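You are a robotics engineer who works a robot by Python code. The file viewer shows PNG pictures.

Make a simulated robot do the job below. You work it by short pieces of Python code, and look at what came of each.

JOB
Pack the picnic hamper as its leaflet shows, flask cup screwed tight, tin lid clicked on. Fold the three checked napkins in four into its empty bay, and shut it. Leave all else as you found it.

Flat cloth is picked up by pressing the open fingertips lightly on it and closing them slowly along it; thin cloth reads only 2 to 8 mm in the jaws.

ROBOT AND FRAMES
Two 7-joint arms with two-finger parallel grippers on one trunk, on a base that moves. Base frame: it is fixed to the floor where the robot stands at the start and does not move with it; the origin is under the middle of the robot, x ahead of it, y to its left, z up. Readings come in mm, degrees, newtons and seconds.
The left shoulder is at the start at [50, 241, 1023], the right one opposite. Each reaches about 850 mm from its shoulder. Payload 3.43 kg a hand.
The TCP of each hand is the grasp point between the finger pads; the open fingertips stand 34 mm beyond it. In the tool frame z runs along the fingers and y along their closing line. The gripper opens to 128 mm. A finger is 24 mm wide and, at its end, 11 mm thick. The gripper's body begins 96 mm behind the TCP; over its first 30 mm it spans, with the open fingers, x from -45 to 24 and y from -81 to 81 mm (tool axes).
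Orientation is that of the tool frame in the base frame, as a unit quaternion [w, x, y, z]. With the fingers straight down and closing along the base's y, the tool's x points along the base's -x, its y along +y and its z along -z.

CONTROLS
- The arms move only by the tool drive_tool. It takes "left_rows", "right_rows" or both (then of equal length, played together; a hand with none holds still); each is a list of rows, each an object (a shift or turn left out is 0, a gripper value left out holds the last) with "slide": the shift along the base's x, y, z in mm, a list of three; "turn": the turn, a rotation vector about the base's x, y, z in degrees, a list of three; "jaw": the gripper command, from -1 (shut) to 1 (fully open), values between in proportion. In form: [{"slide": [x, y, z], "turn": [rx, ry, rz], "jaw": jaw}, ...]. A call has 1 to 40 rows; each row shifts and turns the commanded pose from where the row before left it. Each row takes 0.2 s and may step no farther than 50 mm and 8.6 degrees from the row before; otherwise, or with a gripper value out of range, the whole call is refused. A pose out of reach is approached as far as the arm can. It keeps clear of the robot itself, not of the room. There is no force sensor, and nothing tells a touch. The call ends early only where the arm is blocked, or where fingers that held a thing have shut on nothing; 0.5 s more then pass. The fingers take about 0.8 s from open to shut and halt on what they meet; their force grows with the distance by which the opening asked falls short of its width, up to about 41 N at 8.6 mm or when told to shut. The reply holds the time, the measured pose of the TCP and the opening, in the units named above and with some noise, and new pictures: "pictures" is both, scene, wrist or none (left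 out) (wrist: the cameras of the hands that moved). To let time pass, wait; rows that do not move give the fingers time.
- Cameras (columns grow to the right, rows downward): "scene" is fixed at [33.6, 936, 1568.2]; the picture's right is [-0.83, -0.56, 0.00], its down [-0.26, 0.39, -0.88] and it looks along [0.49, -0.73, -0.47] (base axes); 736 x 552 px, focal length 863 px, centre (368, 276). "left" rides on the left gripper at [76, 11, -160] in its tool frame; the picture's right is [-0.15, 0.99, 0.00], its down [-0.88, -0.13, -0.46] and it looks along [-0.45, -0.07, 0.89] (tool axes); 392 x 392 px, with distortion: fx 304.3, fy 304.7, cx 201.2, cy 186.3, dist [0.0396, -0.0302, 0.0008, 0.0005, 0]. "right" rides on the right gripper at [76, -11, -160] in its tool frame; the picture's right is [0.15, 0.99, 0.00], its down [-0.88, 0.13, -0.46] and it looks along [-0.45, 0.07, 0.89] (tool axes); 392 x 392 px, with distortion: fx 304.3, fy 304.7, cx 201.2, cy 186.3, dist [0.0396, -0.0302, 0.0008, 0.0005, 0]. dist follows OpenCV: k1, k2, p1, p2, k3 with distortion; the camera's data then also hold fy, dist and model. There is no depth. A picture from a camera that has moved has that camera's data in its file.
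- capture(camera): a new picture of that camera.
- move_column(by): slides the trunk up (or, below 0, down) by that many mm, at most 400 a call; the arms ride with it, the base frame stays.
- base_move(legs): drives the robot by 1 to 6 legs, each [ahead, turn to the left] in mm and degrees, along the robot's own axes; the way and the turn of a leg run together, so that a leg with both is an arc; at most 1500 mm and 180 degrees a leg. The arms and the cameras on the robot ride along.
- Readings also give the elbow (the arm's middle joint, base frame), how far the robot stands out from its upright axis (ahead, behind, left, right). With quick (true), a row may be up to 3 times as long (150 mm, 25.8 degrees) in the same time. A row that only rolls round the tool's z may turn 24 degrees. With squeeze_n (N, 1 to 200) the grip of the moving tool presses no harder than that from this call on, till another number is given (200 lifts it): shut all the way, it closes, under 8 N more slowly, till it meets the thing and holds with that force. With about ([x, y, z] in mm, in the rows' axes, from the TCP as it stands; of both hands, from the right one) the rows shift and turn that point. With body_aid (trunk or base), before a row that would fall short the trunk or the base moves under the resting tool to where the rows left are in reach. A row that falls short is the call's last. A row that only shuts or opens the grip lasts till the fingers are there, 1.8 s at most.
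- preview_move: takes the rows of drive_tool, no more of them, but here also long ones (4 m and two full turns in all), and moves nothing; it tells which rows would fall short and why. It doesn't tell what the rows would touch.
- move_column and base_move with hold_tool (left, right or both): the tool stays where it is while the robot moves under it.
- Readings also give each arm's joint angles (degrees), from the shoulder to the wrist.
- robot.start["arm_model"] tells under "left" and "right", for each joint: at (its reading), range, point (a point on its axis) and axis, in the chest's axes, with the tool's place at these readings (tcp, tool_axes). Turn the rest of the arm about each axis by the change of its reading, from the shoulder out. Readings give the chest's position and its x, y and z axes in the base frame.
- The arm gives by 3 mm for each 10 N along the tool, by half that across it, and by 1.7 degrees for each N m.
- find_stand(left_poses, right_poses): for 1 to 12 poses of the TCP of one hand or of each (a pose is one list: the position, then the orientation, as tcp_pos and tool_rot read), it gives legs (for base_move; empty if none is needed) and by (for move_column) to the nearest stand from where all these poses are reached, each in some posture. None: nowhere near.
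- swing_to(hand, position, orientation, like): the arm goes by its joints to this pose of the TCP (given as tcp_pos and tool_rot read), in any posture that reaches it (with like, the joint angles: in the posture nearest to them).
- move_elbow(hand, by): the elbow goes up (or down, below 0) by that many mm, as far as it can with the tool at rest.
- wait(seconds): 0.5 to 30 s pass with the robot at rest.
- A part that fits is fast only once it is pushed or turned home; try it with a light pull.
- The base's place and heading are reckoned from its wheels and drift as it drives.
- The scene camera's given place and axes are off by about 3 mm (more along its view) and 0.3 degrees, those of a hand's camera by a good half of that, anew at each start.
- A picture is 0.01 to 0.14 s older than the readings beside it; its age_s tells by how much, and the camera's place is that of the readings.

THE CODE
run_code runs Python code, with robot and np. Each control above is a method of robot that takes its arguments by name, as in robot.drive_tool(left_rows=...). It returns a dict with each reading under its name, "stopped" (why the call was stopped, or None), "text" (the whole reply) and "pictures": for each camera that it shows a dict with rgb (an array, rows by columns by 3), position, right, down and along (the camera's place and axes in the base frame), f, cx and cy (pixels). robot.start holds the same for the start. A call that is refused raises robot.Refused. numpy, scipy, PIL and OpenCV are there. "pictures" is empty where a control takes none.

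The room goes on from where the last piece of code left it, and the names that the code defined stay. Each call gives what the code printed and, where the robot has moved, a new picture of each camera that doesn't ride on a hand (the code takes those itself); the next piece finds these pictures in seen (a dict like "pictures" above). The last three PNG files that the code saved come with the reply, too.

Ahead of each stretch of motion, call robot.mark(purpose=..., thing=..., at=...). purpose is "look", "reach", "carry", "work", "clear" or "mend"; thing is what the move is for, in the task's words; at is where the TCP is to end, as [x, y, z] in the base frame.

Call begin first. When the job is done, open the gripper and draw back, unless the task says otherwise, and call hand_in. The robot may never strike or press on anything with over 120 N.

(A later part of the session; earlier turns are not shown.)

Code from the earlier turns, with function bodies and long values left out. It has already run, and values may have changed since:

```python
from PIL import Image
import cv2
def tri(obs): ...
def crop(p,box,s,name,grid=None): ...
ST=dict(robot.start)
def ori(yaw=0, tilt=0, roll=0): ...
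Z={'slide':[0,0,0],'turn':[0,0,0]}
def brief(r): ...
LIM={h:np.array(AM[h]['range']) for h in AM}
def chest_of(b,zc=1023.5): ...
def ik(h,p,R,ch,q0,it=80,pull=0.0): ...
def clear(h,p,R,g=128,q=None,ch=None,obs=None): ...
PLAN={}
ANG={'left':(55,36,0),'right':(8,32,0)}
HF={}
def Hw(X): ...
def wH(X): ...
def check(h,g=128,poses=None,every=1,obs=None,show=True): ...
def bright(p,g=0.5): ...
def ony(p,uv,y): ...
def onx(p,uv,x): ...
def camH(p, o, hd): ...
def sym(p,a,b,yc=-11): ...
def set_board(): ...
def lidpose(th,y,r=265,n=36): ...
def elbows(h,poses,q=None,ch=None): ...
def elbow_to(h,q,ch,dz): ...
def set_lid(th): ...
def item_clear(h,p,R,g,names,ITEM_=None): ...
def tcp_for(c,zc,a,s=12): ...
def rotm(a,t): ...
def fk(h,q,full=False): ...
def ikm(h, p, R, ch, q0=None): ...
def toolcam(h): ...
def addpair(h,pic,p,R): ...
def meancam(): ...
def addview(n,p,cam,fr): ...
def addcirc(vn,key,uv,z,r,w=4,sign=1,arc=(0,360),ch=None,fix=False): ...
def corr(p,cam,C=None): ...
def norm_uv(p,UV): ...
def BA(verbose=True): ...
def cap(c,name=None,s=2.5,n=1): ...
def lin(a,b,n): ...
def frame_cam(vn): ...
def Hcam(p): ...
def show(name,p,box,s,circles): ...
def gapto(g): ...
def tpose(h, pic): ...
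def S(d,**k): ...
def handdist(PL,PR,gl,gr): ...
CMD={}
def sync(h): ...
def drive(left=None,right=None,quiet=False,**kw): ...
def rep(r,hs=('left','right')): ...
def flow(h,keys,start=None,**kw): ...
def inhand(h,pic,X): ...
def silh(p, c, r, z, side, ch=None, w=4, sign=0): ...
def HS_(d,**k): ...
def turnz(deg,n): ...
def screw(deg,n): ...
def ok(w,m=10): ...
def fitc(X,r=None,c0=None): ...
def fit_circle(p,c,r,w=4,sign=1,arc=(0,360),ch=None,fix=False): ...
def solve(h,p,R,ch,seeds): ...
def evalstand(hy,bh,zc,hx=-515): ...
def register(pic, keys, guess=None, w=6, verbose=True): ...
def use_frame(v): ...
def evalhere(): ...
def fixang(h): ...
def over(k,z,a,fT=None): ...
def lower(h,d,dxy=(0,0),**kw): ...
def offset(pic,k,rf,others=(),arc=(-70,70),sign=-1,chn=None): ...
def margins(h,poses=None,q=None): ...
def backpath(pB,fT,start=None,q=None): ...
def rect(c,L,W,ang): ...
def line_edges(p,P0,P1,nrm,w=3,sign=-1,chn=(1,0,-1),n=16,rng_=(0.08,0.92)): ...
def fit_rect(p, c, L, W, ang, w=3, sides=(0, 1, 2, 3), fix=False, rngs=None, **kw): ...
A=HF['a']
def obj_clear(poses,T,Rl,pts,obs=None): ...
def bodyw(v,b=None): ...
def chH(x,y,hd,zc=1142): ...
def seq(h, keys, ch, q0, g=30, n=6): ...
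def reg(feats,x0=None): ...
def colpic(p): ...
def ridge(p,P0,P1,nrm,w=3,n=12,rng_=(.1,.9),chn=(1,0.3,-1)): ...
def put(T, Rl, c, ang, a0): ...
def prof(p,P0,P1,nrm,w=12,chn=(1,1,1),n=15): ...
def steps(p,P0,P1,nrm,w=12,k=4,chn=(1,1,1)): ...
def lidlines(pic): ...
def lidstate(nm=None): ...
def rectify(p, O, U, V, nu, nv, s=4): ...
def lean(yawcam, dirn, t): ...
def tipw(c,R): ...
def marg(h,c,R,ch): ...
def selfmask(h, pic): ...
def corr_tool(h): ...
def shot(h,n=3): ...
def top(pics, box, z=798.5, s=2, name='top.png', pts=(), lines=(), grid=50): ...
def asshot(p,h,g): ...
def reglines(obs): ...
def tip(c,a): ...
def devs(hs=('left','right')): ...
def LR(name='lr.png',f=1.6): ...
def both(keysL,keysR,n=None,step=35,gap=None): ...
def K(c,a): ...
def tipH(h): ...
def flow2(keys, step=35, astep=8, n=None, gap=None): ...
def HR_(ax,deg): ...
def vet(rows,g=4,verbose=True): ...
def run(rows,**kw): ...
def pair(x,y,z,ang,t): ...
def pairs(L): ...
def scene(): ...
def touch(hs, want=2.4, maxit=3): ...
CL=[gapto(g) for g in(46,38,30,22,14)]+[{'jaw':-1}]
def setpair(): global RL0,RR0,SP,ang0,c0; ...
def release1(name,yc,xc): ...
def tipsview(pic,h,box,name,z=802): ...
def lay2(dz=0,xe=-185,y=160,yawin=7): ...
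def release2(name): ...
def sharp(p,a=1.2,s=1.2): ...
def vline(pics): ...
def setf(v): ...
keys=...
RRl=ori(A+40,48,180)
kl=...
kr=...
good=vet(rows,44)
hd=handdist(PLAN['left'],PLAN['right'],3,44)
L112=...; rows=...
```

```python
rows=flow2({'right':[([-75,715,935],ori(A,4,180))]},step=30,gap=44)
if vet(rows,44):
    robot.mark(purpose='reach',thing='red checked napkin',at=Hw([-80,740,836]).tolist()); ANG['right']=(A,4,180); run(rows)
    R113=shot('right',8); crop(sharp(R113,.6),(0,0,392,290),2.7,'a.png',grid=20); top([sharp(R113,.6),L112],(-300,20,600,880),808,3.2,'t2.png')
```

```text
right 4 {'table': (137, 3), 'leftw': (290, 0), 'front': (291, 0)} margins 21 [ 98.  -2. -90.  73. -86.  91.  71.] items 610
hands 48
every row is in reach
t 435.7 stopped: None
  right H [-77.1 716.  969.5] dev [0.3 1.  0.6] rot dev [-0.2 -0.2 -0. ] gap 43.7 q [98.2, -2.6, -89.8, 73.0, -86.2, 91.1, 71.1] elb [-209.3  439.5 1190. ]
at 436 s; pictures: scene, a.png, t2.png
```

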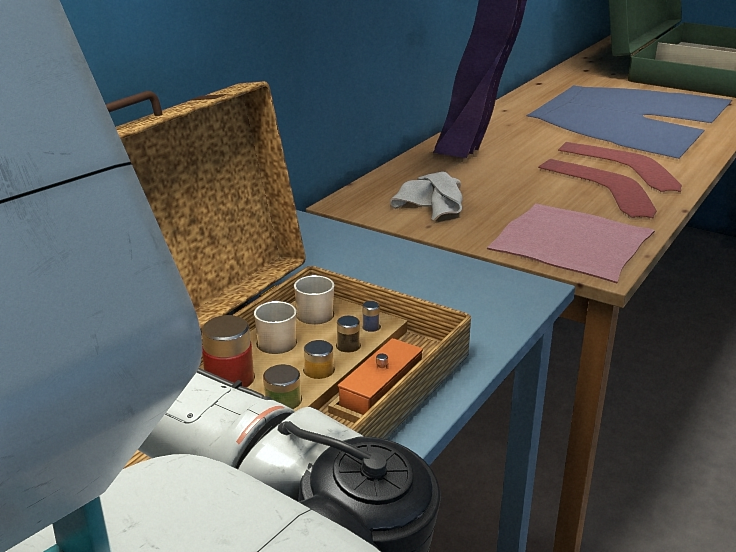

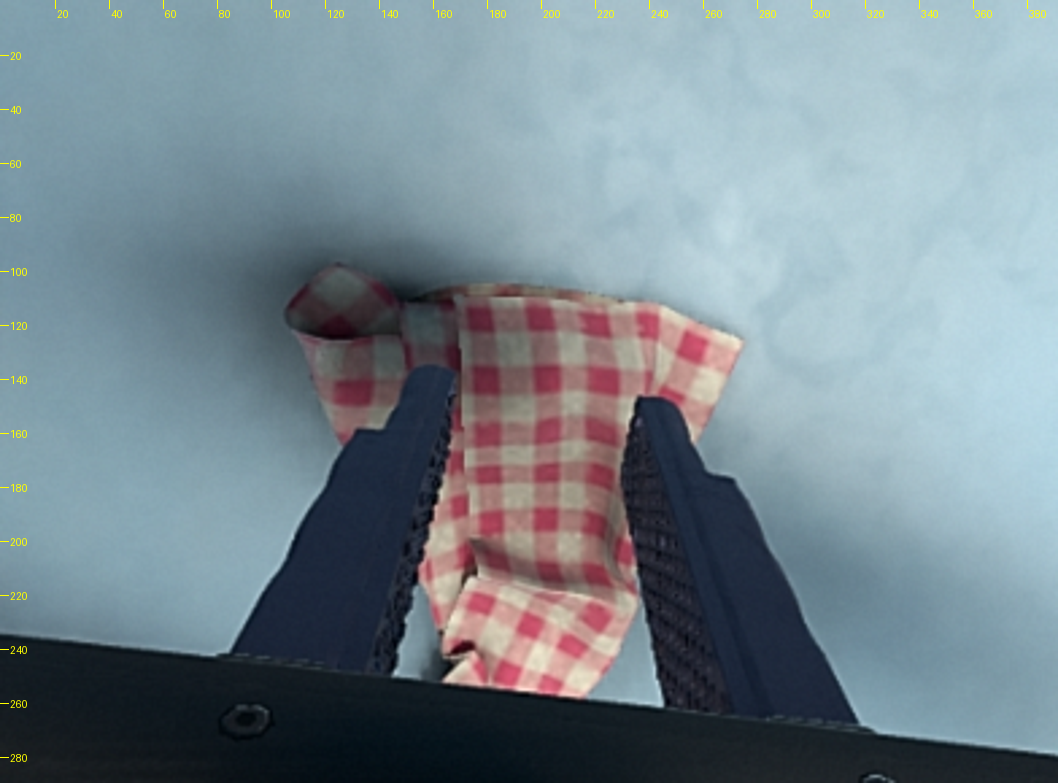

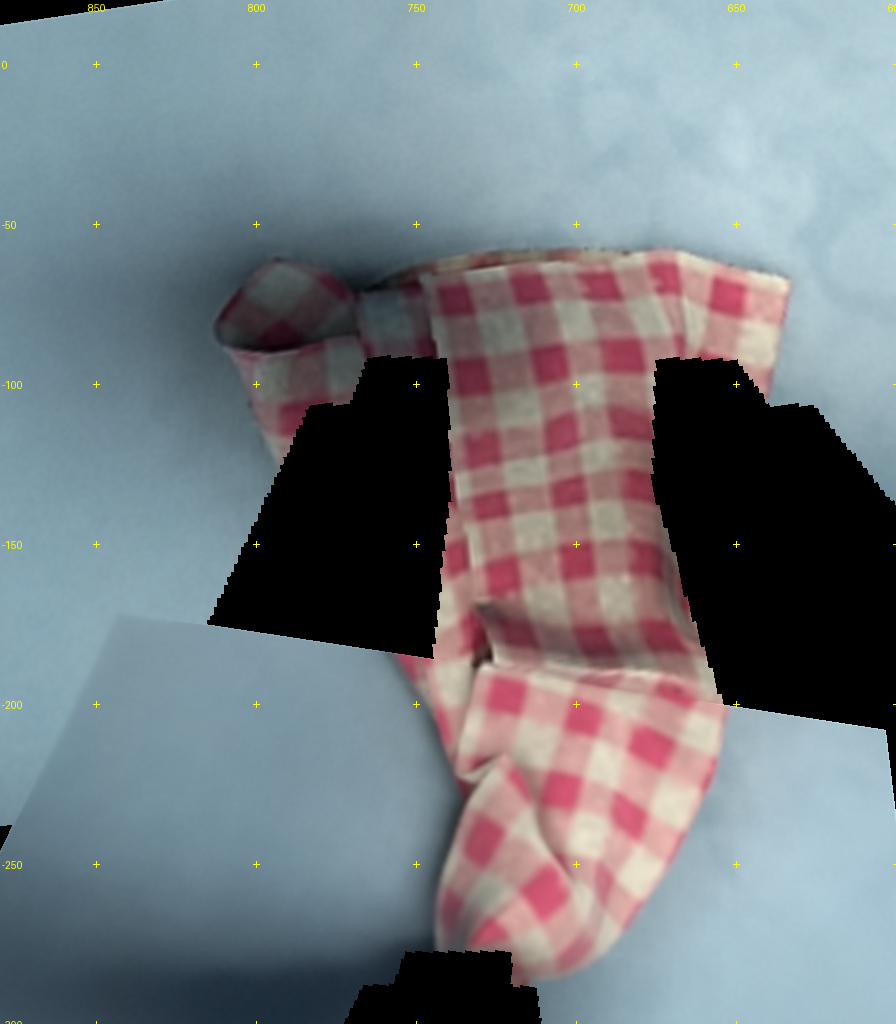

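```python
import inspect
l,r=LR('lr.png',2)
top([l,r],(-350,100,560,900),805,2.2,'top.png')
print(tipH('left'),tipH('right'),ST['robot x, y, heading'],HF)
print(ST.keys())
```

```text
[-280.  735.  842.] [-75. 715. 935.] [183.5, 833.0, -2.1] {'o': array([760.6, 183.7,   0. ]), 'a': np.float64(2.4098082753889516), 'R': array([[ 1., -0.,  0.],
       [ 0.,  1.,  0.],
       [ 0.,  0.,  1.]])}
dict_keys(['stopped', 'text', 'clock', 'left_tcp_pos', 'left_tool_rot', 'left_finger_gap', 'left_joint angles', 'left_elbow', 'right_tcp_pos', 'right_tool_rot', 'right_finger_gap', 'right_joint angles', 'right_elbow', 'trunk travel left (down, up)', 'robot x, y, heading', 'stands out', 'chest position', 'chest axes', 'pictures', 'arm_model', "left joints allow a turn about the tool's z of", "right joints allow a turn about the tool's z of", 'stopped in leg 3', 'stopped in row 8 (left hand)'])
at 436 s; pictures: lr.png, top.png
```

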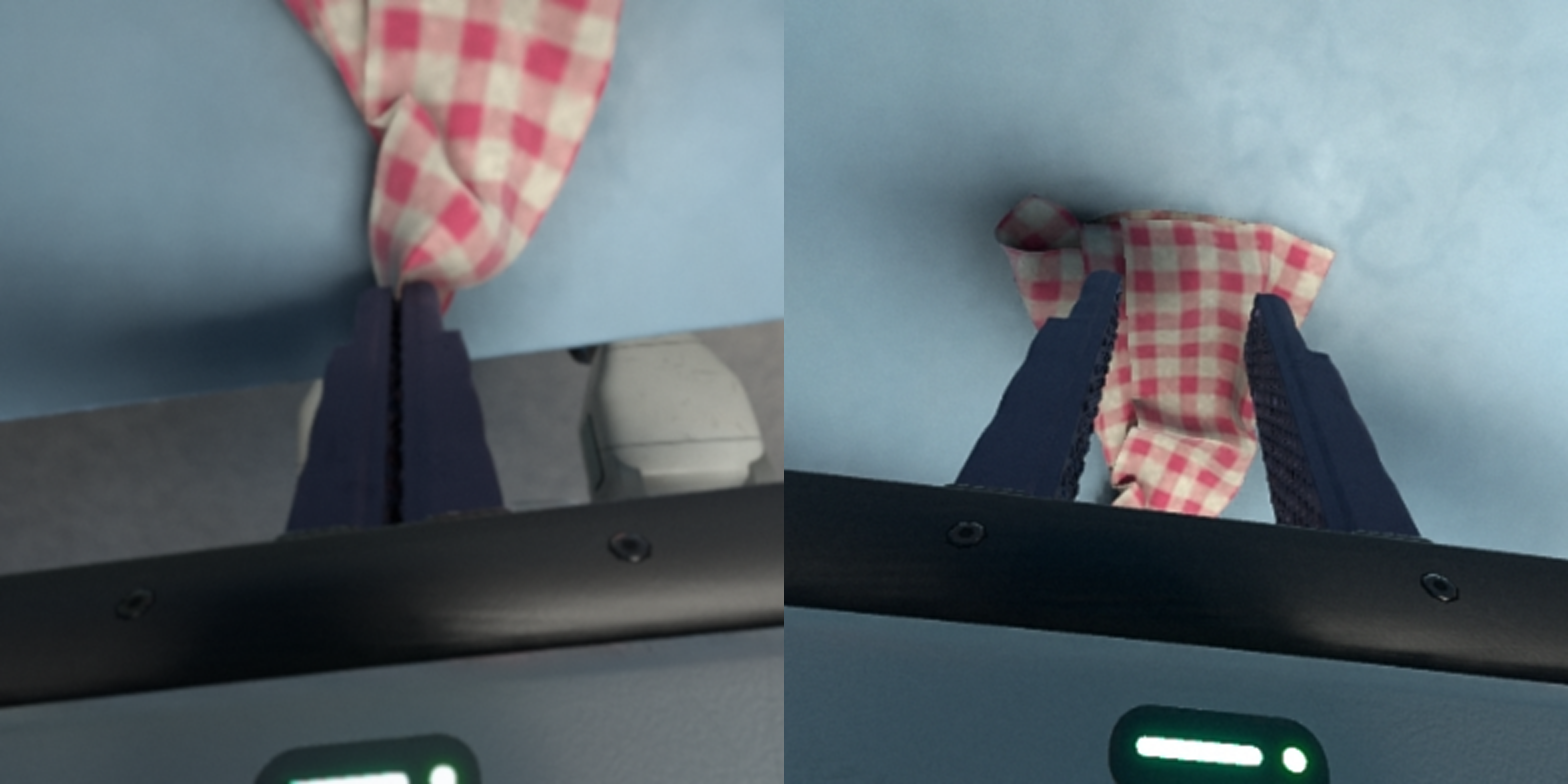

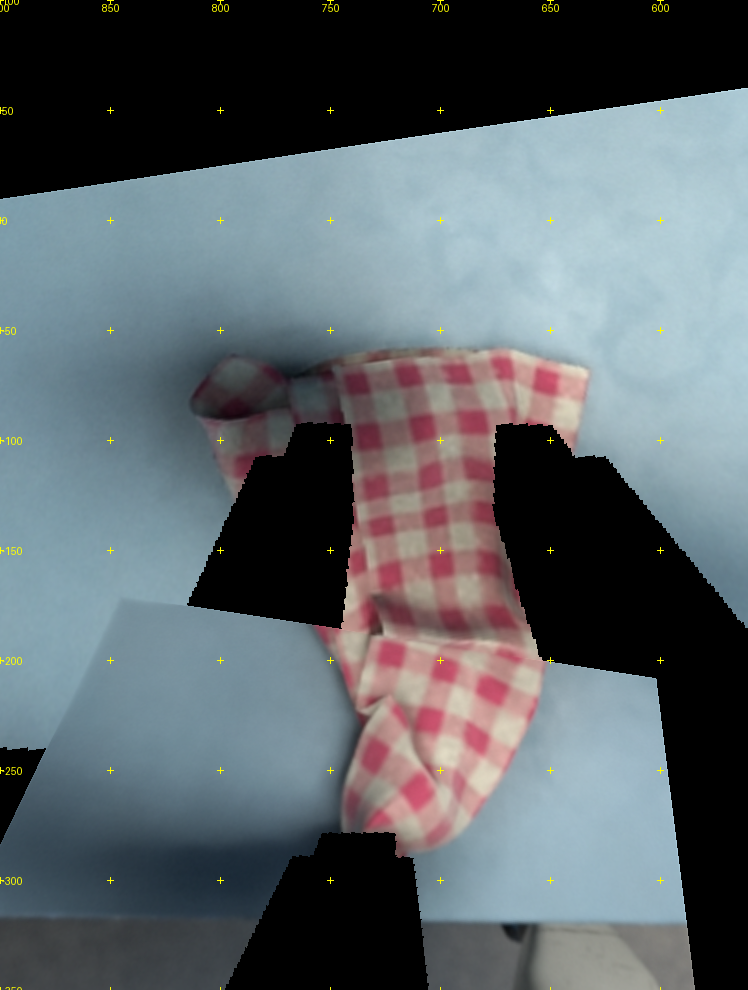

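```python
r=shot('right',8); l=shot('left',8)
im=r['rgb'][85:265,95:290]
Image.fromarray(cv2.resize(im,None,fx=6,fy=6,interpolation=cv2.INTER_LANCZOS4)).save('z.png')
im=l['rgb'][0:170,120:320]
Image.fromarray(cv2.resize(im,None,fx=5,fy=5,interpolation=cv2.INTER_LANCZOS4)).save('z2.png')
print(r['position'],l['position'])
```

```text
[ -12.1  727.4 1133.7] [-204.5  723.4 1031.8]
at 436 s; pictures: z.png, z2.png
```

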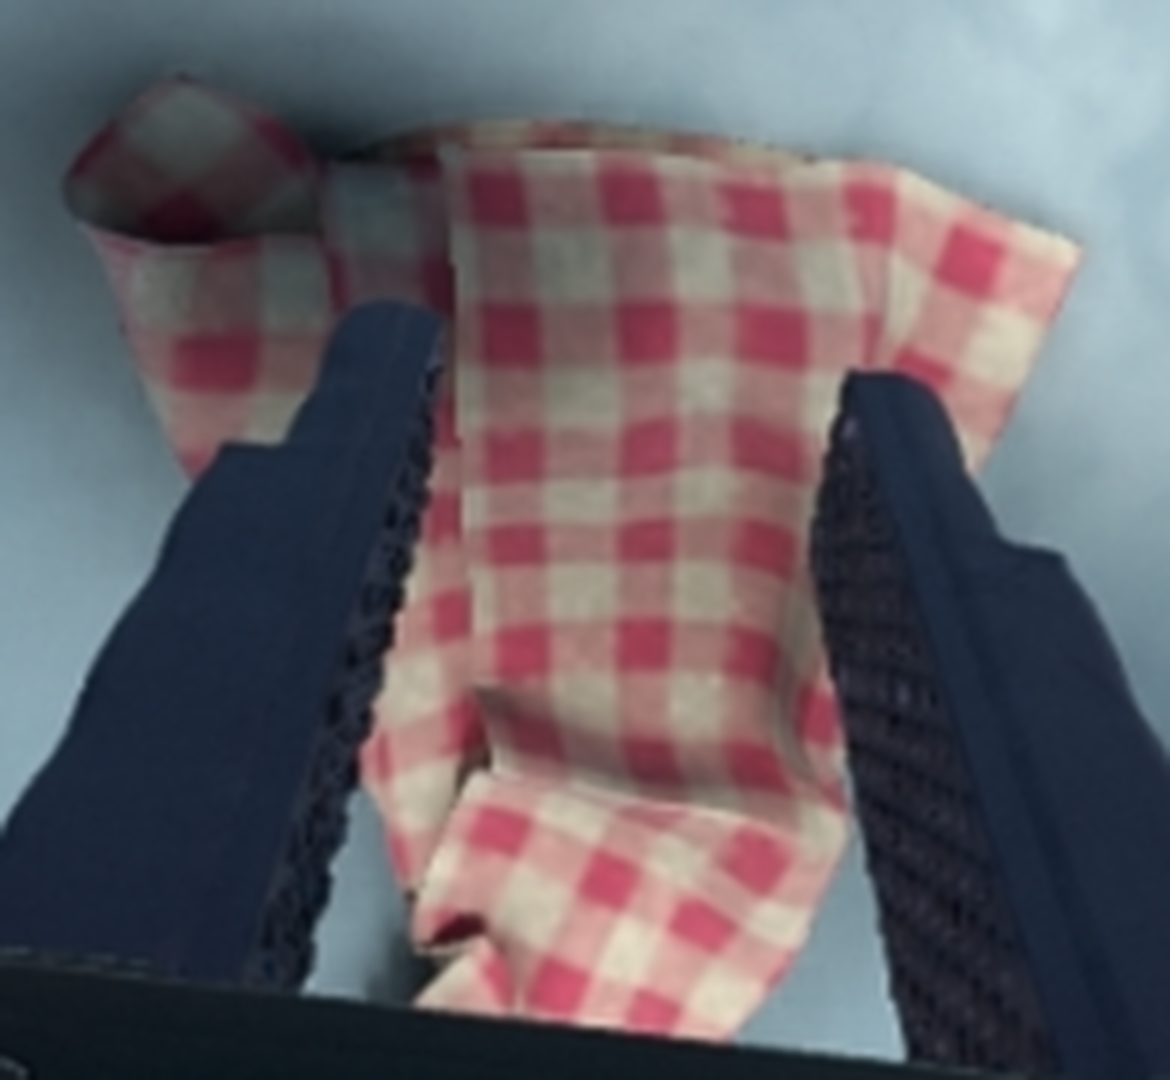

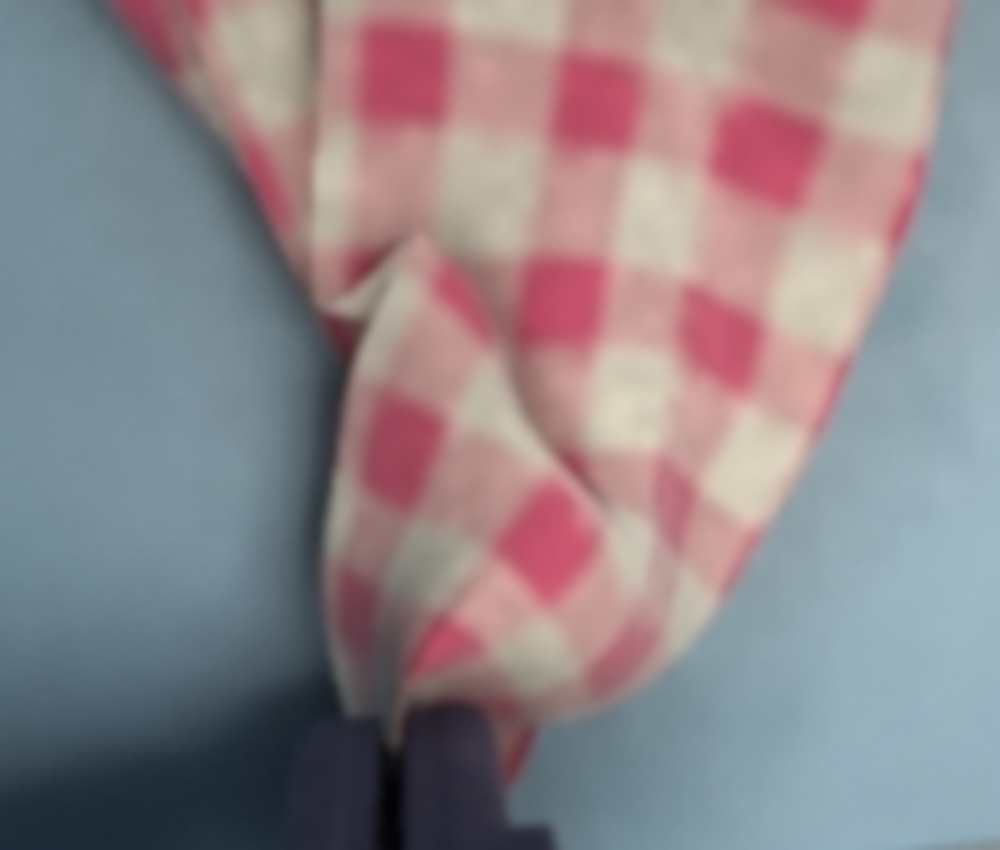

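```python
R113b=r
rows=flow2({'right':[([-83,714,850],ori(A,0,180))]},step=30,gap=40)
ok=vet(rows,40)
print(handdist([CMD['left']],[(Hw([-84,714,803])-34*ori(A,0,180)[:,2],ori(A,0,180))],2,40))
if ok:
    robot.mark(purpose='reach',thing='red napkin',at=(Hw([-84,714,803+34])).tolist())
    ANG['right']=(A,0,180); run(rows)
    r=shot('right',5); R114=r
    crop(r,(60,40,340,300),4,'z.png',grid=20)
    tipsview(r,'right',(-130,-30,660,780),'tv.png',z=812)
```

```text
right 3 {'table': (52, 2), 'front': (265, 2), 'leftw': (265, 2)} margins 20 [ 90.  -3. -95.  71. -89.  86.  69.] items 603
hands 47
every row is in reach
[61]
t 436.9 stopped: None
  right H [-82.7 715.5 884.4] dev [0.3 1.5 0.4] rot dev [-0.2 -0.  -0. ] gap 39.8 q [89.7, -3.3, -94.6, 70.6, -88.9, 85.8, 69.4] elb [-207.2  443.5 1143. ]
[[-70.2, 695.4, 850.4], [-70.2, 684.4, 850.5], [-70.2, 735.2, 850.2], [-70.2, 746.2, 850.2]]
at 437 s; pictures: scene, z.png, tv.png
```

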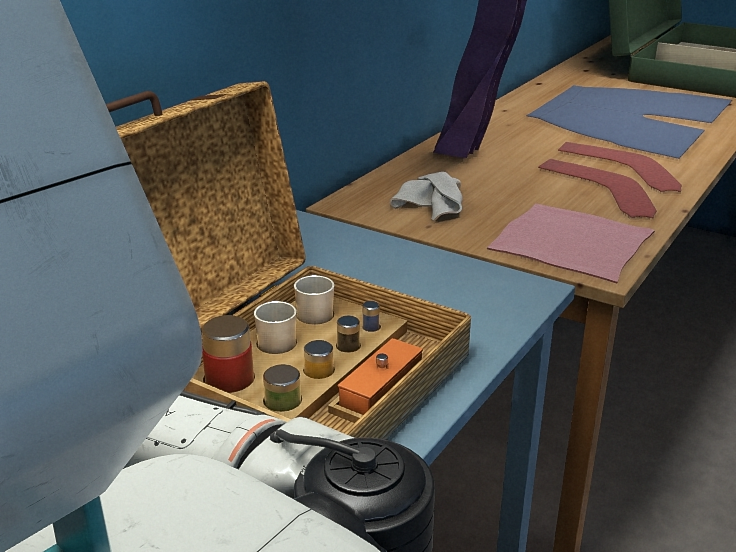

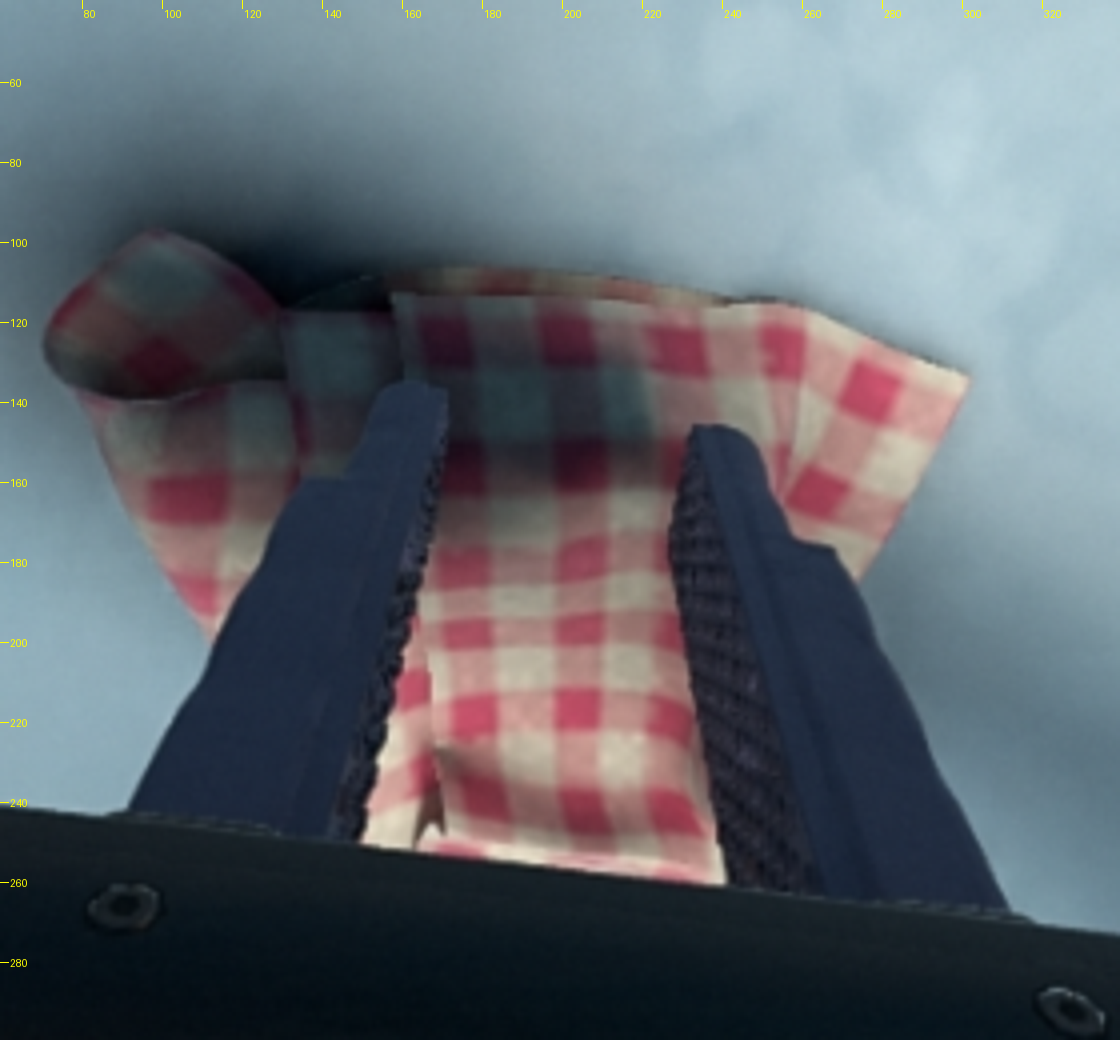

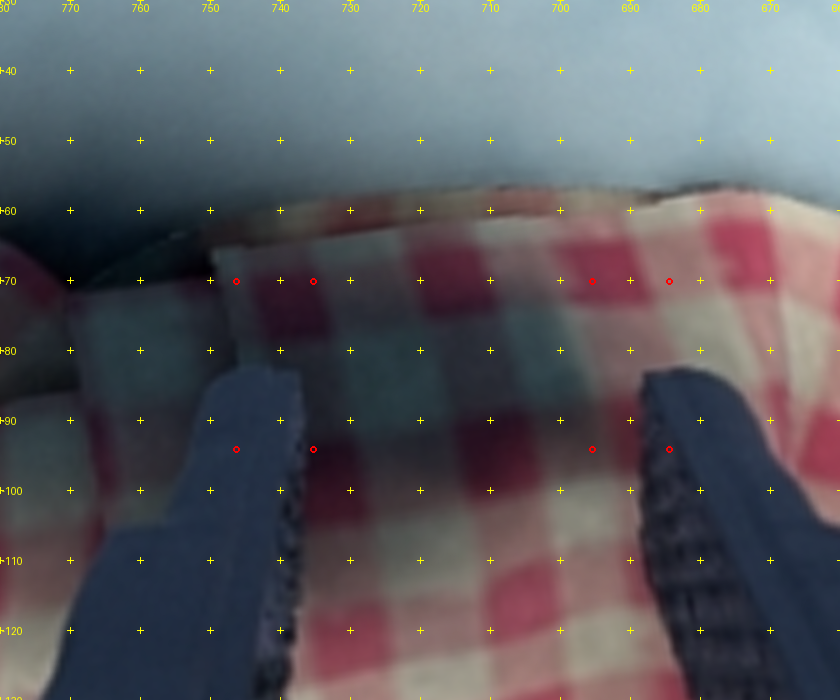

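```python
a=lambda x,y:(95+x/6-.5,85+y/6-.5); b=lambda x,y:(60+x/4-.5,40+y/4-.5)
for n,p,q in [('corner',(441,148),(393,293)),('sq1',(497,197),(446,342)),('sq2',(631,195),(567,338)),('sq4',(868,208),(783,352)),('rightcorner',(1082,248),(970,377)),('sq r3c2',(648,447),(580,560)),('sq r4c2',(648,538),(580,630)),('sqr5c2',(643,643),(578,710)),('lefttip',(180,76),(152,229))]:
    X,e=tri([(R113b,a(*p)),(R114,b(*q))]); print(n,X.round(1),e)
```

```text
corner [-64.7 748.5 816.5] [0.5, 0.5]
sq1 [-70.3 737.8 823.3] [0.3, 0.3]
sq2 [-67.9 715.4 817.5] [0.4, 0.4]
sq4 [-64.4 674.8 818.2] [0.4, 0.4]
rightcorner [-69.4 630.7 798. ] [0.3, 0.3]
sq r3c2 [-109.6  706.6  825.5] [0.6, 0.6]
sq r4c2 [-129.1  703.5  818.6] [0.5, 0.5]
sqr5c2 [-152.8  700.6  812.6] [0.3, 0.3]
lefttip [-58.7 791.6 820.2] [0.3, 0.3]
at 437 s; pictures: none, as the robot has not moved
```

```python
rows=flow2({'right':[([-83,711.5,822],ori(A,0,180)),([-83,711.5,806.5],ori(A,0,180))]},step=15,gap=40)
run(rows); d=devs(('right',))
r=shot('right',4); crop(r,(60,40,340,300),4,'z.png',grid=20)
```

```text
t 437.9 stopped: None
  right H [-83.3 712.6 841.4] dev [-0.3  1.1  0.9] rot dev [-0.2 -0.  -0. ] gap 39.8 q [85.7, -3.2, -97.4, 70.0, -91.7, 81.9, 69.1] elb [-208.2  443.5 1121. ]
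right tip [-82.7 712.4 807.5] dev [0.3 1.  1. ] rot [-0.2 -0.1  0. ] gap 39.8
at 438 s; pictures: scene, z.png
```

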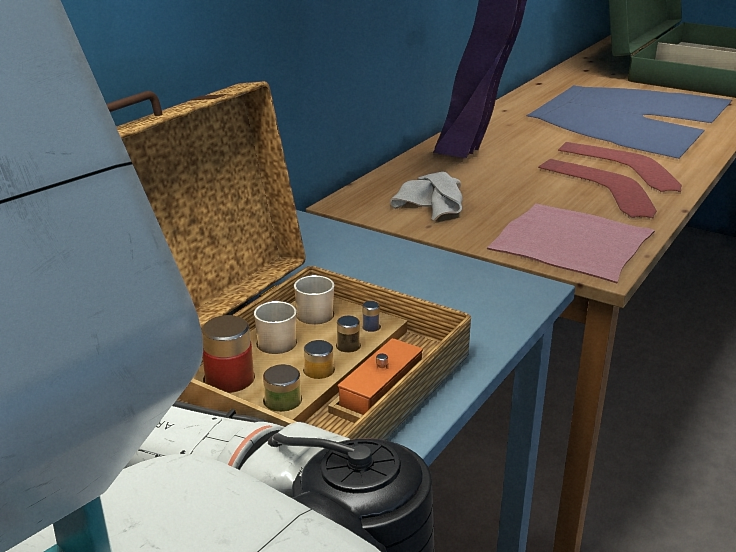

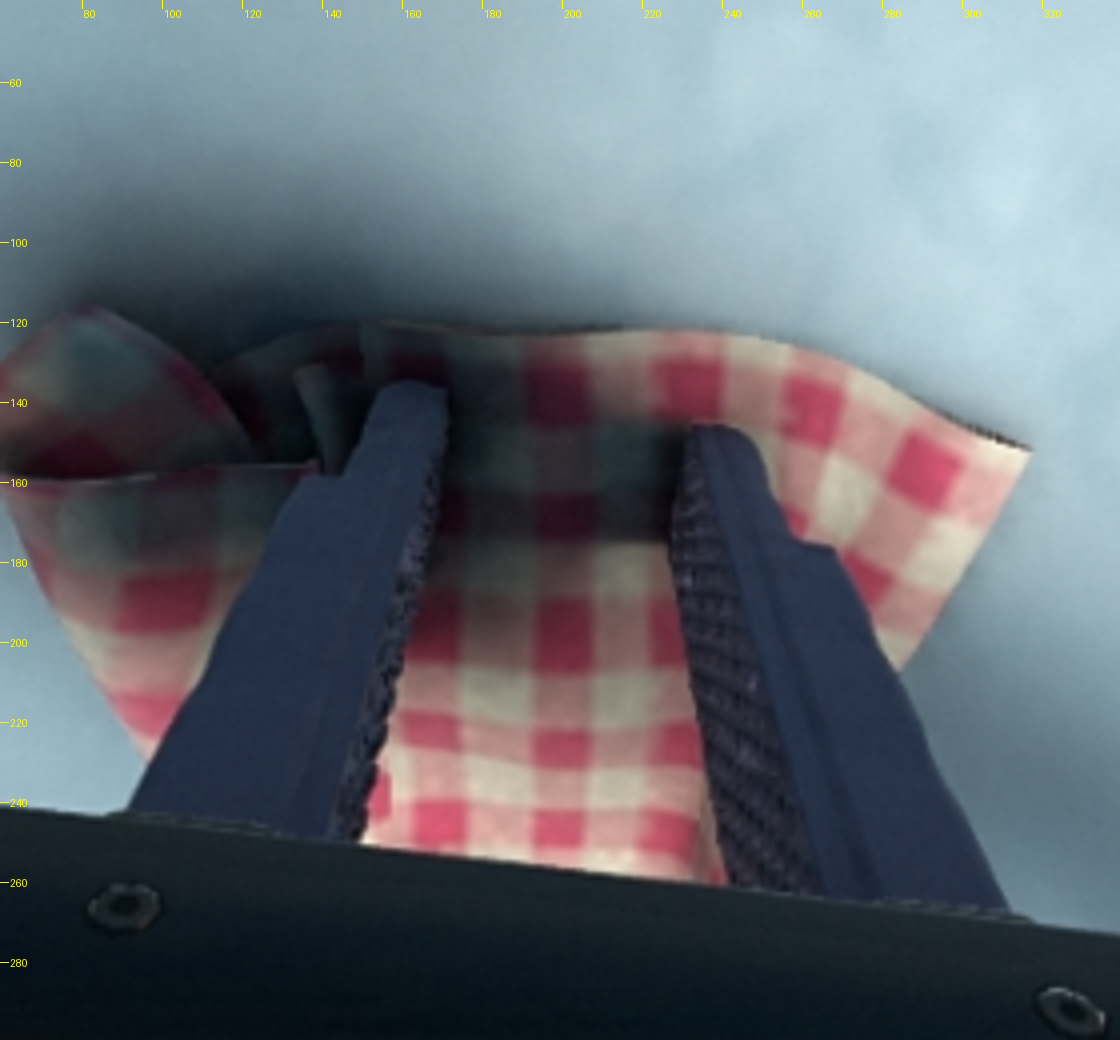

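```python
robot.mark(purpose='work',thing='red napkin',at=(Hw([-83,711.5,804.5+34])).tolist())
drive(None,[S([0,0,-2.2]),Z]+CL[2:])
d=devs(('right',))
r=shot('right',4); bright(r,(60,40,340,300),4,'z.png') if False else crop(r,(60,40,340,300),4,'z.png',grid=20)
```

```text
t 440.6 stopped: None
  right H [-83.1 712.3 839.8] dev [-0.1  0.8  1.5] rot dev [ 0.  -0.  -0.1] gap 2.0 q [85.5, -3.1, -97.5, 70.1, -91.8, 81.7, 69.1] elb [-208.2  442.5 1120. ]
right tip [-82.4 712.2 805.9] dev [0.5 0.7 1.6] rot [-0.  -0.1 -0.1] gap 2.0
at 441 s; pictures: scene, z.png
```

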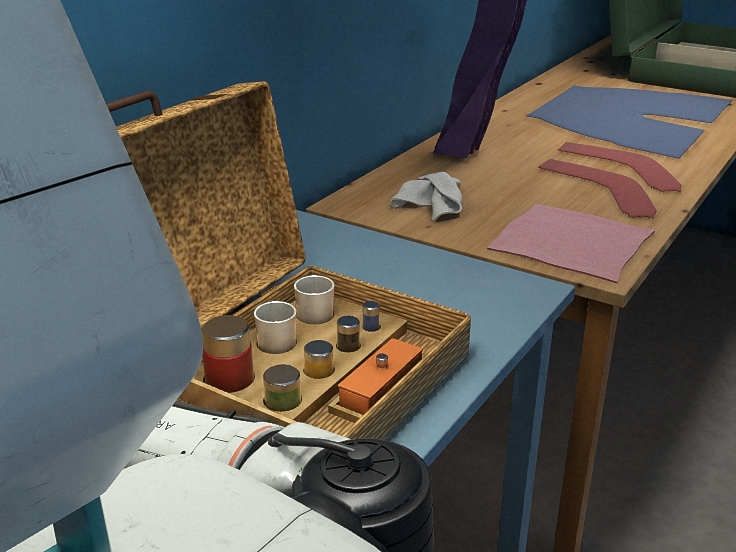

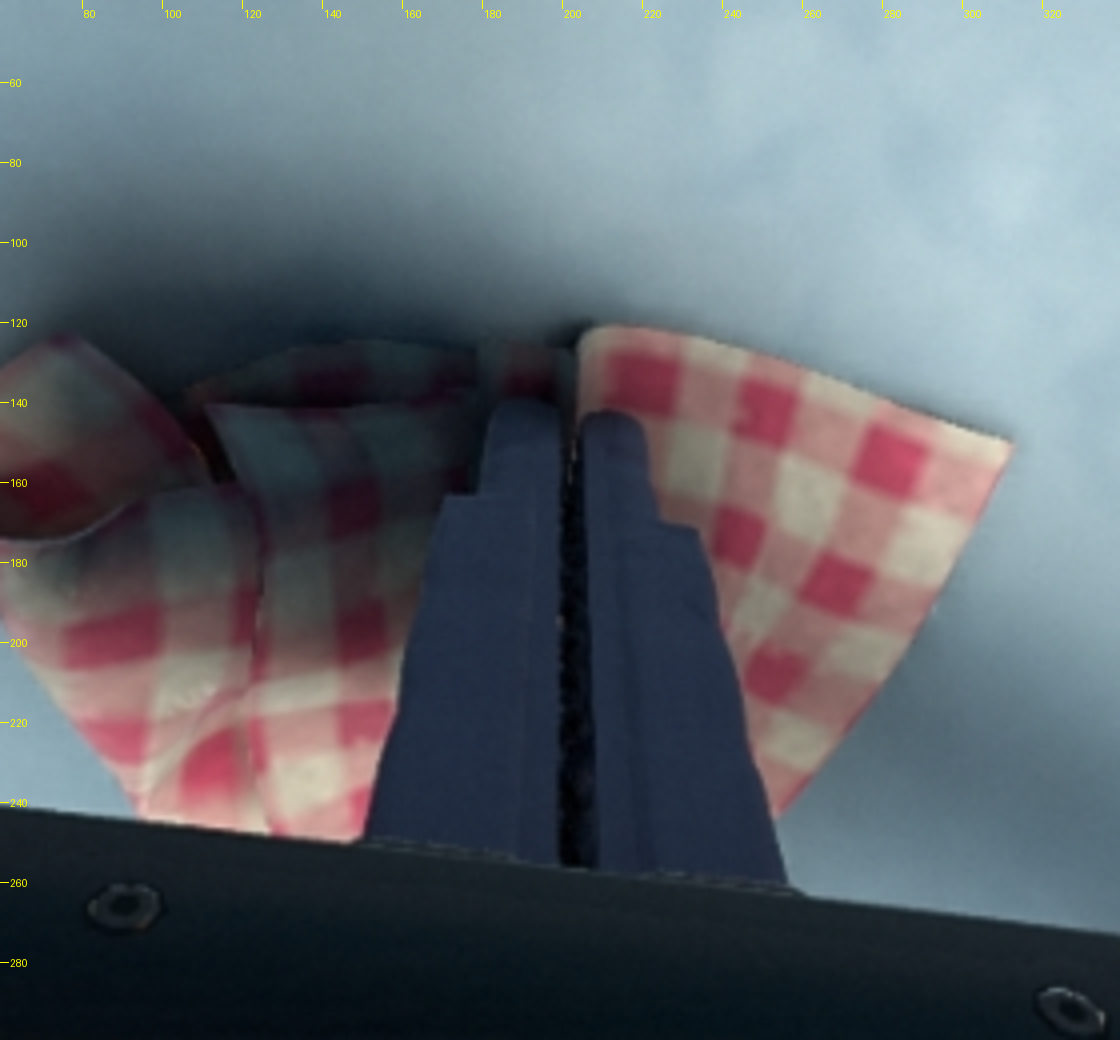

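```python
RL0=CMD['left'][1]; RR0=CMD['right'][1]; SP=270; ang0=180
Kk=pairs([(-135,735,940,180,0),(-120,760,1040,180,0),(-115,770,1110,180,0)])
Kk['left'][0]=(np.array([-268,738,945.]),RL0); Kk['right'][0]=(np.array([-40,728,935.]),RR0)
rows=flow2(Kk,step=32); print(vet(rows,2))
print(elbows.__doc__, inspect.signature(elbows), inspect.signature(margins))
K2={h:Kk[h]+pairs([(-115,700,1060,180,0),(-115,540,960,180,0),(-115,600,930,180,0),(-115,690,830,180,0)])[h] for h in Kk}
rows2=flow2(K2,step=32); print(vet(rows2,2))
print(margins('left'),margins('right'))
```

```text
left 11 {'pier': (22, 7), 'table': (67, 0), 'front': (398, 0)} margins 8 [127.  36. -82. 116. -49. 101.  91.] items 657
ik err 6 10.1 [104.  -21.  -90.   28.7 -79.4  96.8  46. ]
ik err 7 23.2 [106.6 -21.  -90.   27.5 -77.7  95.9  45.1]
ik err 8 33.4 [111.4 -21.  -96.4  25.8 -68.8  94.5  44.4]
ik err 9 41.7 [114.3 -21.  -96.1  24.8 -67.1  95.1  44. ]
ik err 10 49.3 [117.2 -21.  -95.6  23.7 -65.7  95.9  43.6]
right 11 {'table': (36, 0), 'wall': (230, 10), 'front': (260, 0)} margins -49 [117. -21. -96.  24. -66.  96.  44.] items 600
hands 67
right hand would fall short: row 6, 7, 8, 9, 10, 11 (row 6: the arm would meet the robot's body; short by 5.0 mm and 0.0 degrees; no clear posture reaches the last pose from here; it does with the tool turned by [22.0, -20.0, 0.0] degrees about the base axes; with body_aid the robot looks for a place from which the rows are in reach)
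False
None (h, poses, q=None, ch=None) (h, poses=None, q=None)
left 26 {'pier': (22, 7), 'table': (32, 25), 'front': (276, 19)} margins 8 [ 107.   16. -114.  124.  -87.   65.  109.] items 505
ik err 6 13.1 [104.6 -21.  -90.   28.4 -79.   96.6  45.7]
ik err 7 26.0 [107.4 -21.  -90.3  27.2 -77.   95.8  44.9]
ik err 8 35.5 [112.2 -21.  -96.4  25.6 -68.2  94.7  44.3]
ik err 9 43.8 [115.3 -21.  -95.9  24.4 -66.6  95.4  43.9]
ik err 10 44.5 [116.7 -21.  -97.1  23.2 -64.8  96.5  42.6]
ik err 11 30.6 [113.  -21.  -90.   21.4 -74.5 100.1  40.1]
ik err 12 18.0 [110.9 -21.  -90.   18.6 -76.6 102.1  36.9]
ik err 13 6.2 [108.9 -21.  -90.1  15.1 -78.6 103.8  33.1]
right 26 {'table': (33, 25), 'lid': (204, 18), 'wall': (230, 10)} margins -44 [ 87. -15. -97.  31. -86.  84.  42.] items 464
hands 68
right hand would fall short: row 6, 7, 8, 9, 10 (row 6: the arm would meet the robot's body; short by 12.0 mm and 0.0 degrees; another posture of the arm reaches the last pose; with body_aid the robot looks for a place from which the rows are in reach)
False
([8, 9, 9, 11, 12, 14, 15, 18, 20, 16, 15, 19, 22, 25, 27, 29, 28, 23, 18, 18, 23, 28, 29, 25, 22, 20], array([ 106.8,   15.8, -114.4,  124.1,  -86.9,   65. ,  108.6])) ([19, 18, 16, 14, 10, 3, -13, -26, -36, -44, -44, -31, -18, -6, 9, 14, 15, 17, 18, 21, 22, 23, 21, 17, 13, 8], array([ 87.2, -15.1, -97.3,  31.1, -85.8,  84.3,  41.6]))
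at 441 s; pictures: scene
```

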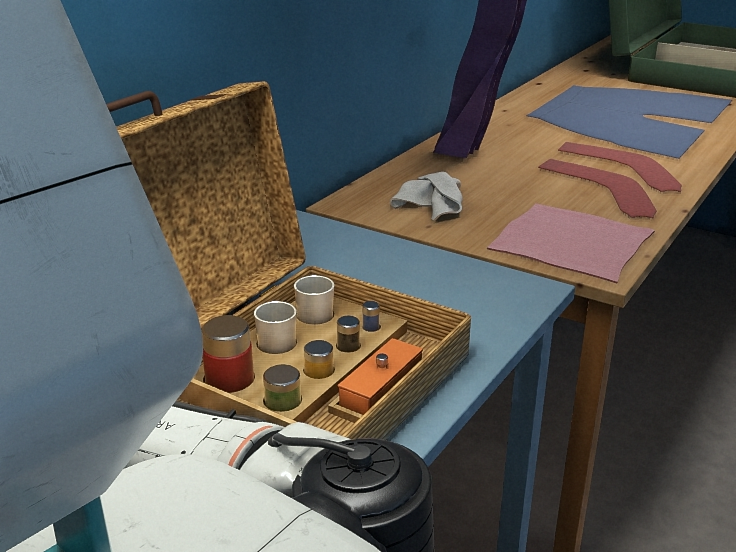

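```python
def layfold(cx,cy,ang,t=0):
    # (cx,cy): where the bottom edge is to lie; s: distance along the drag direction
    d=np.array([np.cos(np.radians(ang+90)),np.sin(np.radians(ang+90))])
    return [(cx+d[0]*s,cy+d[1]*s,z,ang,t) for s,z in [(-25,1105),(40,1050),(130,975),(205,925),(130,905),(50,825)]]
for (cx,cy,ang,dzc) in [(-125,690,180,0),(-125,690,180,80),(-105,700,165,0),(-105,700,165,80),(-80,720,155,0),(-80,720,155,80)]:
    Kk=pairs(layfold(cx,cy,ang))
    Kk['left'].insert(0,(np.array([-268,738,945.]),RL0)); Kk['right'].insert(0,(np.array([-40,715,935.]),RR0))
    rows=flow2(Kk,step=35); ch=chest_of(ST['robot x, y, heading'],1146+dzc)
    print(cx,cy,ang,dzc)
    for h in Kk:
        q=np.array(ST[h+'_joint angles']); ms=[]; cl=[]
        for p,R in PLAN[h]:
            q,e=ik(h,p,R,ch,q); ms.append(round(float(np.minimum(q-LIM[h][:,0],LIM[h][:,1]-q).min())) if e<1 else -round(e)); cl.append(clear(h,p,R,4,q,ch,None)['pier'])
        print('  ',h,ms,'pier',min(cl))
```

```text
-125 690 180 0
   left [8, 9, 10, 11, 13, 16, 20, 22, 18, 19, 23, 26, 29, 28, 23, 18, 12, 7, 10, 15, 20, 24, 27, 27] pier 33
   right [19, 18, 16, 15, 12, 9, 4, -8, -19, -17, -4, 11, 13, 16, 18, 20, 21, 23, 24, 25, 26, 28, 24, 21] pier 319
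-125 690 180 80
   left [11, 10, 10, 10, 10, 11, 13, 16, 19, 23, 25, 27, 30, 27, 21, 16, 11, 5, 8, 13, 18, 21, 23, 25] pier 38
   right [17, 17, 16, 15, 14, 12, 9, 5, -5, -3, 10, 17, 21, 23, 25, 27, 28, 30, 32, 32, 32, 27, 23, 18] pier 319
-105 700 165 0
   left [8, 9, 10, 11, 14, 16, 20, 19, 15, 14, 18, 22, 25, 28, 31, 27, 21, 15, 18, 24, 29, 25, 22, 21] pier 27
   right [19, 18, 17, 15, 12, 8, 2, -11, -22, -21, -6, 10, 13, 15, 18, 20, 21, 23, 24, 25, 26, 28, 29, 24] pier 319
-105 700 165 80
   left [11, 10, 10, 10, 10, 12, 14, 16, 20, 21, 21, 22, 23, 25, 28, 25, 19, 13, 15, 21, 26, 27, 26, 24] pier 20
   right [17, 17, 16, 15, 13, 11, 8, 2, -8, -6, 11, 18, 20, 22, 25, 27, 28, 30, 32, 32, 33, 32, 27, 22] pier 319
-80 720 155 0
   left [8, 9, 10, 11, 14, 17, 21, 17, 12, 9, 13, 17, 21, 25, 26, 27, 29, 25, 27, 26, 22, 20, 19, 19] pier 17
   right [19, 18, 17, 15, 12, 7, -5, -17, -30, -34, -17, -1, 13, 15, 18, 20, 21, 23, 25, 25, 26, 28, 28, 23] pier 319
-80 720 155 80
   left [11, 10, 9, 10, 10, 12, 14, 18, 21, 20, 22, 21, 20, 21, 22, 24, 27, 23, 24, 26, 23, 22, 22, 24] pier 8
   right [17, 17, 16, 15, 13, 10, 6, -6, -16, -19, -4, 15, 19, 22, 24, 26, 28, 30, 31, 32, 32, 32, 26, 19] pier 319
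at 441 s; pictures: none, as the robot has not moved
```

```python
Kk=pairs([(-130,712,935,180,0),(-124,708,1030,176,0),(-120,706,1108,174,0)])
Kk['left'][0]=(np.array([-266,720,945.]),RL0); Kk['right'][0]=(np.array([-42,708,935.]),HR_([0,1,0],-3)@RR0)
Kk['right'][1]=(Kk['right'][1][0],HR_([0,1,0],-9)@Kk['right'][1][1]); Kk['right'][2]=(Kk['right'][2][0],HR_([0,1,0],-14)@Kk['right'][2][1])
rows=flow2(Kk,step=30); ok=vet(rows,2); print(margins('left'),margins('right'))
if ok:
    robot.mark(purpose='work',thing='red napkin',at=PLAN['right'][-1][0].tolist())
    run(rows); l,r=LR('lr.png',2)
```

```text
left 11 {'pier': (50, 5), 'table': (66, 0), 'front': (394, 0)} margins 9 [125.  27. -81. 112. -51. 100.  90.] items 652
right 11 {'table': (36, 0), 'leftw': (258, 0), 'front': (259, 0)} margins 14 [114.  -9. -84.  44. -85.  99.  56.] items 598
hands 64
every row is in reach
([9, 10, 11, 13, 15, 16, 18, 21, 22, 19, 15], array([125.4,  26.7, -80.5, 111.9, -50.6,  99.7,  90. ])) ([20, 20, 19, 19, 18, 17, 15, 14, 14, 14, 14], array([114.4,  -9.3, -84.3,  44.3, -84.9,  99.2,  56.2]))
t 443.3 stopped: None
  left H [-255.3  721.3 1142.6] dev [-1.1  1.2  0.6] rot dev [ 0.3 -0.4  0.2] gap 2.0 q [125.3, 26.5, -80.0, 112.0, -50.7, 100.4, 90.8] elb [-238.3 1012.3 1314. ]
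  right H [   6.2  693.7 1142.6] dev [0.2 1.8 0.6] rot dev [-0.2 -0.3 -0.1] gap 2.0 q [114.6, -9.7, -84.5, 43.9, -85.0, 99.2, 56.3] elb [-238.7  479.8 1274. ]
at 444 s; pictures: scene, lr.png
```

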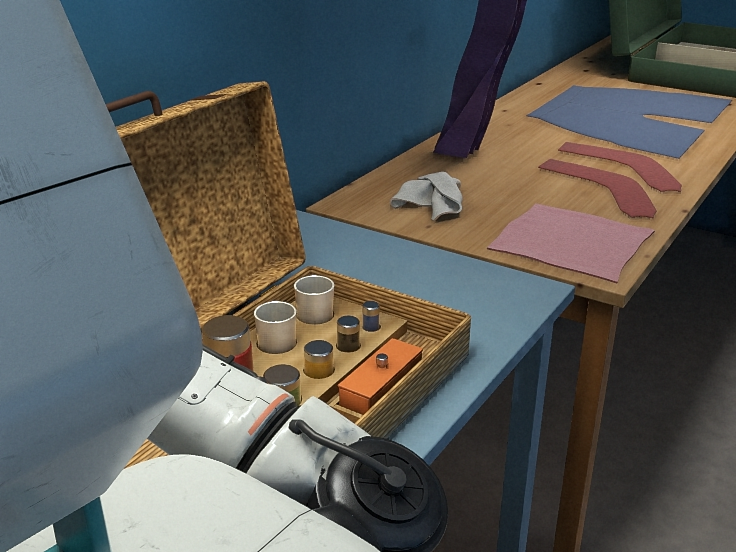

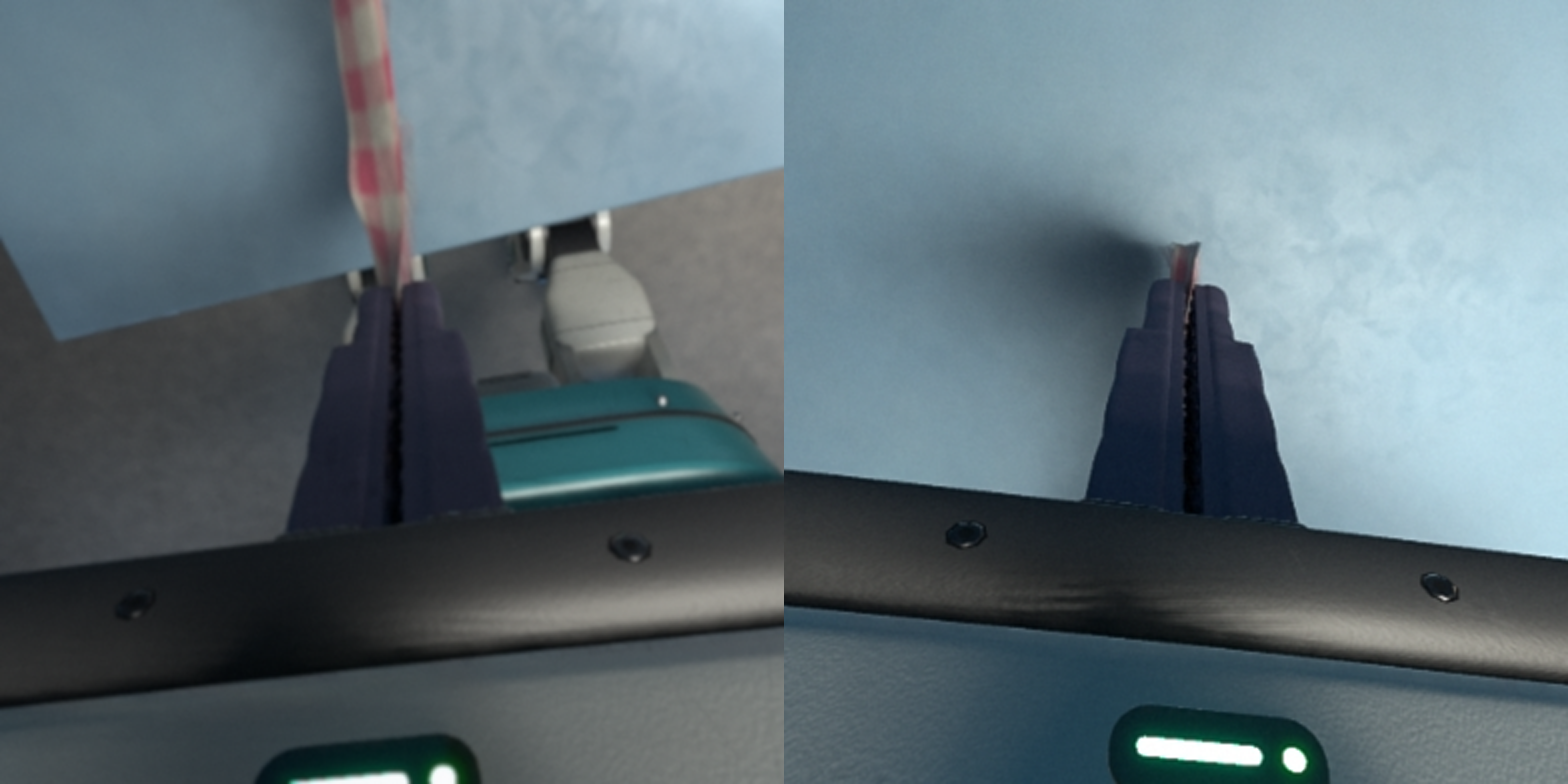

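```python
def withtilt(Kk,ts):
    Kk['right']=[(c,HR_([0,1,0],-t)@R) for (c,R),t in zip(Kk['right'],ts)]; return Kk
SP=271
Kk=withtilt(pairs([(-121,670,1085,175,0),(-124,615,1045,176,0),(-128,545,985,176,0),(-132,478,925,176,0)]),[12,8,3,0])
rows=flow2(Kk,step=24); ok=vet(rows,2); print(margins('left'),margins('right'))
if ok:
    robot.mark(purpose='work',thing='red napkin',at=PLAN['right'][-1][0].tolist())
    run(rows); l,r=LR('lr.png',2); top([l,r],(-350,100,420,800),803,2.2,'top.png')
```

```text
left 13 {'pier': (73, 0), 'table': (127, 12), 'front': (207, 12)} margins 6 [111. -17. -98.  85. -69.  79.  99.] items 444
right 13 {'table': (128, 12), 'lid': (140, 12), 'leftw': (189, 12)} margins 16 [ 96.  25. -90.  70. -86.  94.  44.] items 376
hands 81
every row is in reach
([17, 19, 22, 24, 25, 27, 26, 23, 19, 16, 13, 9, 6], array([110.9, -17.2, -97.5,  85.3, -68.5,  78.6,  99.5])) ([16, 16, 16, 16, 17, 17, 17, 17, 18, 19, 19, 20, 21], array([ 95.7,  25.4, -90.3,  69.5, -85.9,  93.8,  43.7]))
t 449.3 stopped: None
  left H [-268.4  488.4  959.1] dev [-1.3  0.9  0.1] rot dev [ 0.3 -0.2  0.3] gap 2.0 q [106.9, -16.9, -94.2, 85.4, -73.2, 82.8, 101.5] elb [-210.   779.9 1229. ]
  right H [  3.2 469.6 960.8] dev [0.  1.1 0.8] rot dev [-0.1  0.  -0. ] gap 2.0 q [95.7, 25.2, -90.1, 69.4, -86.1, 94.1, 43.8] elb [-239.5  293.7 1174. ]
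at 449 s; pictures: scene, lr.png, top.png
```

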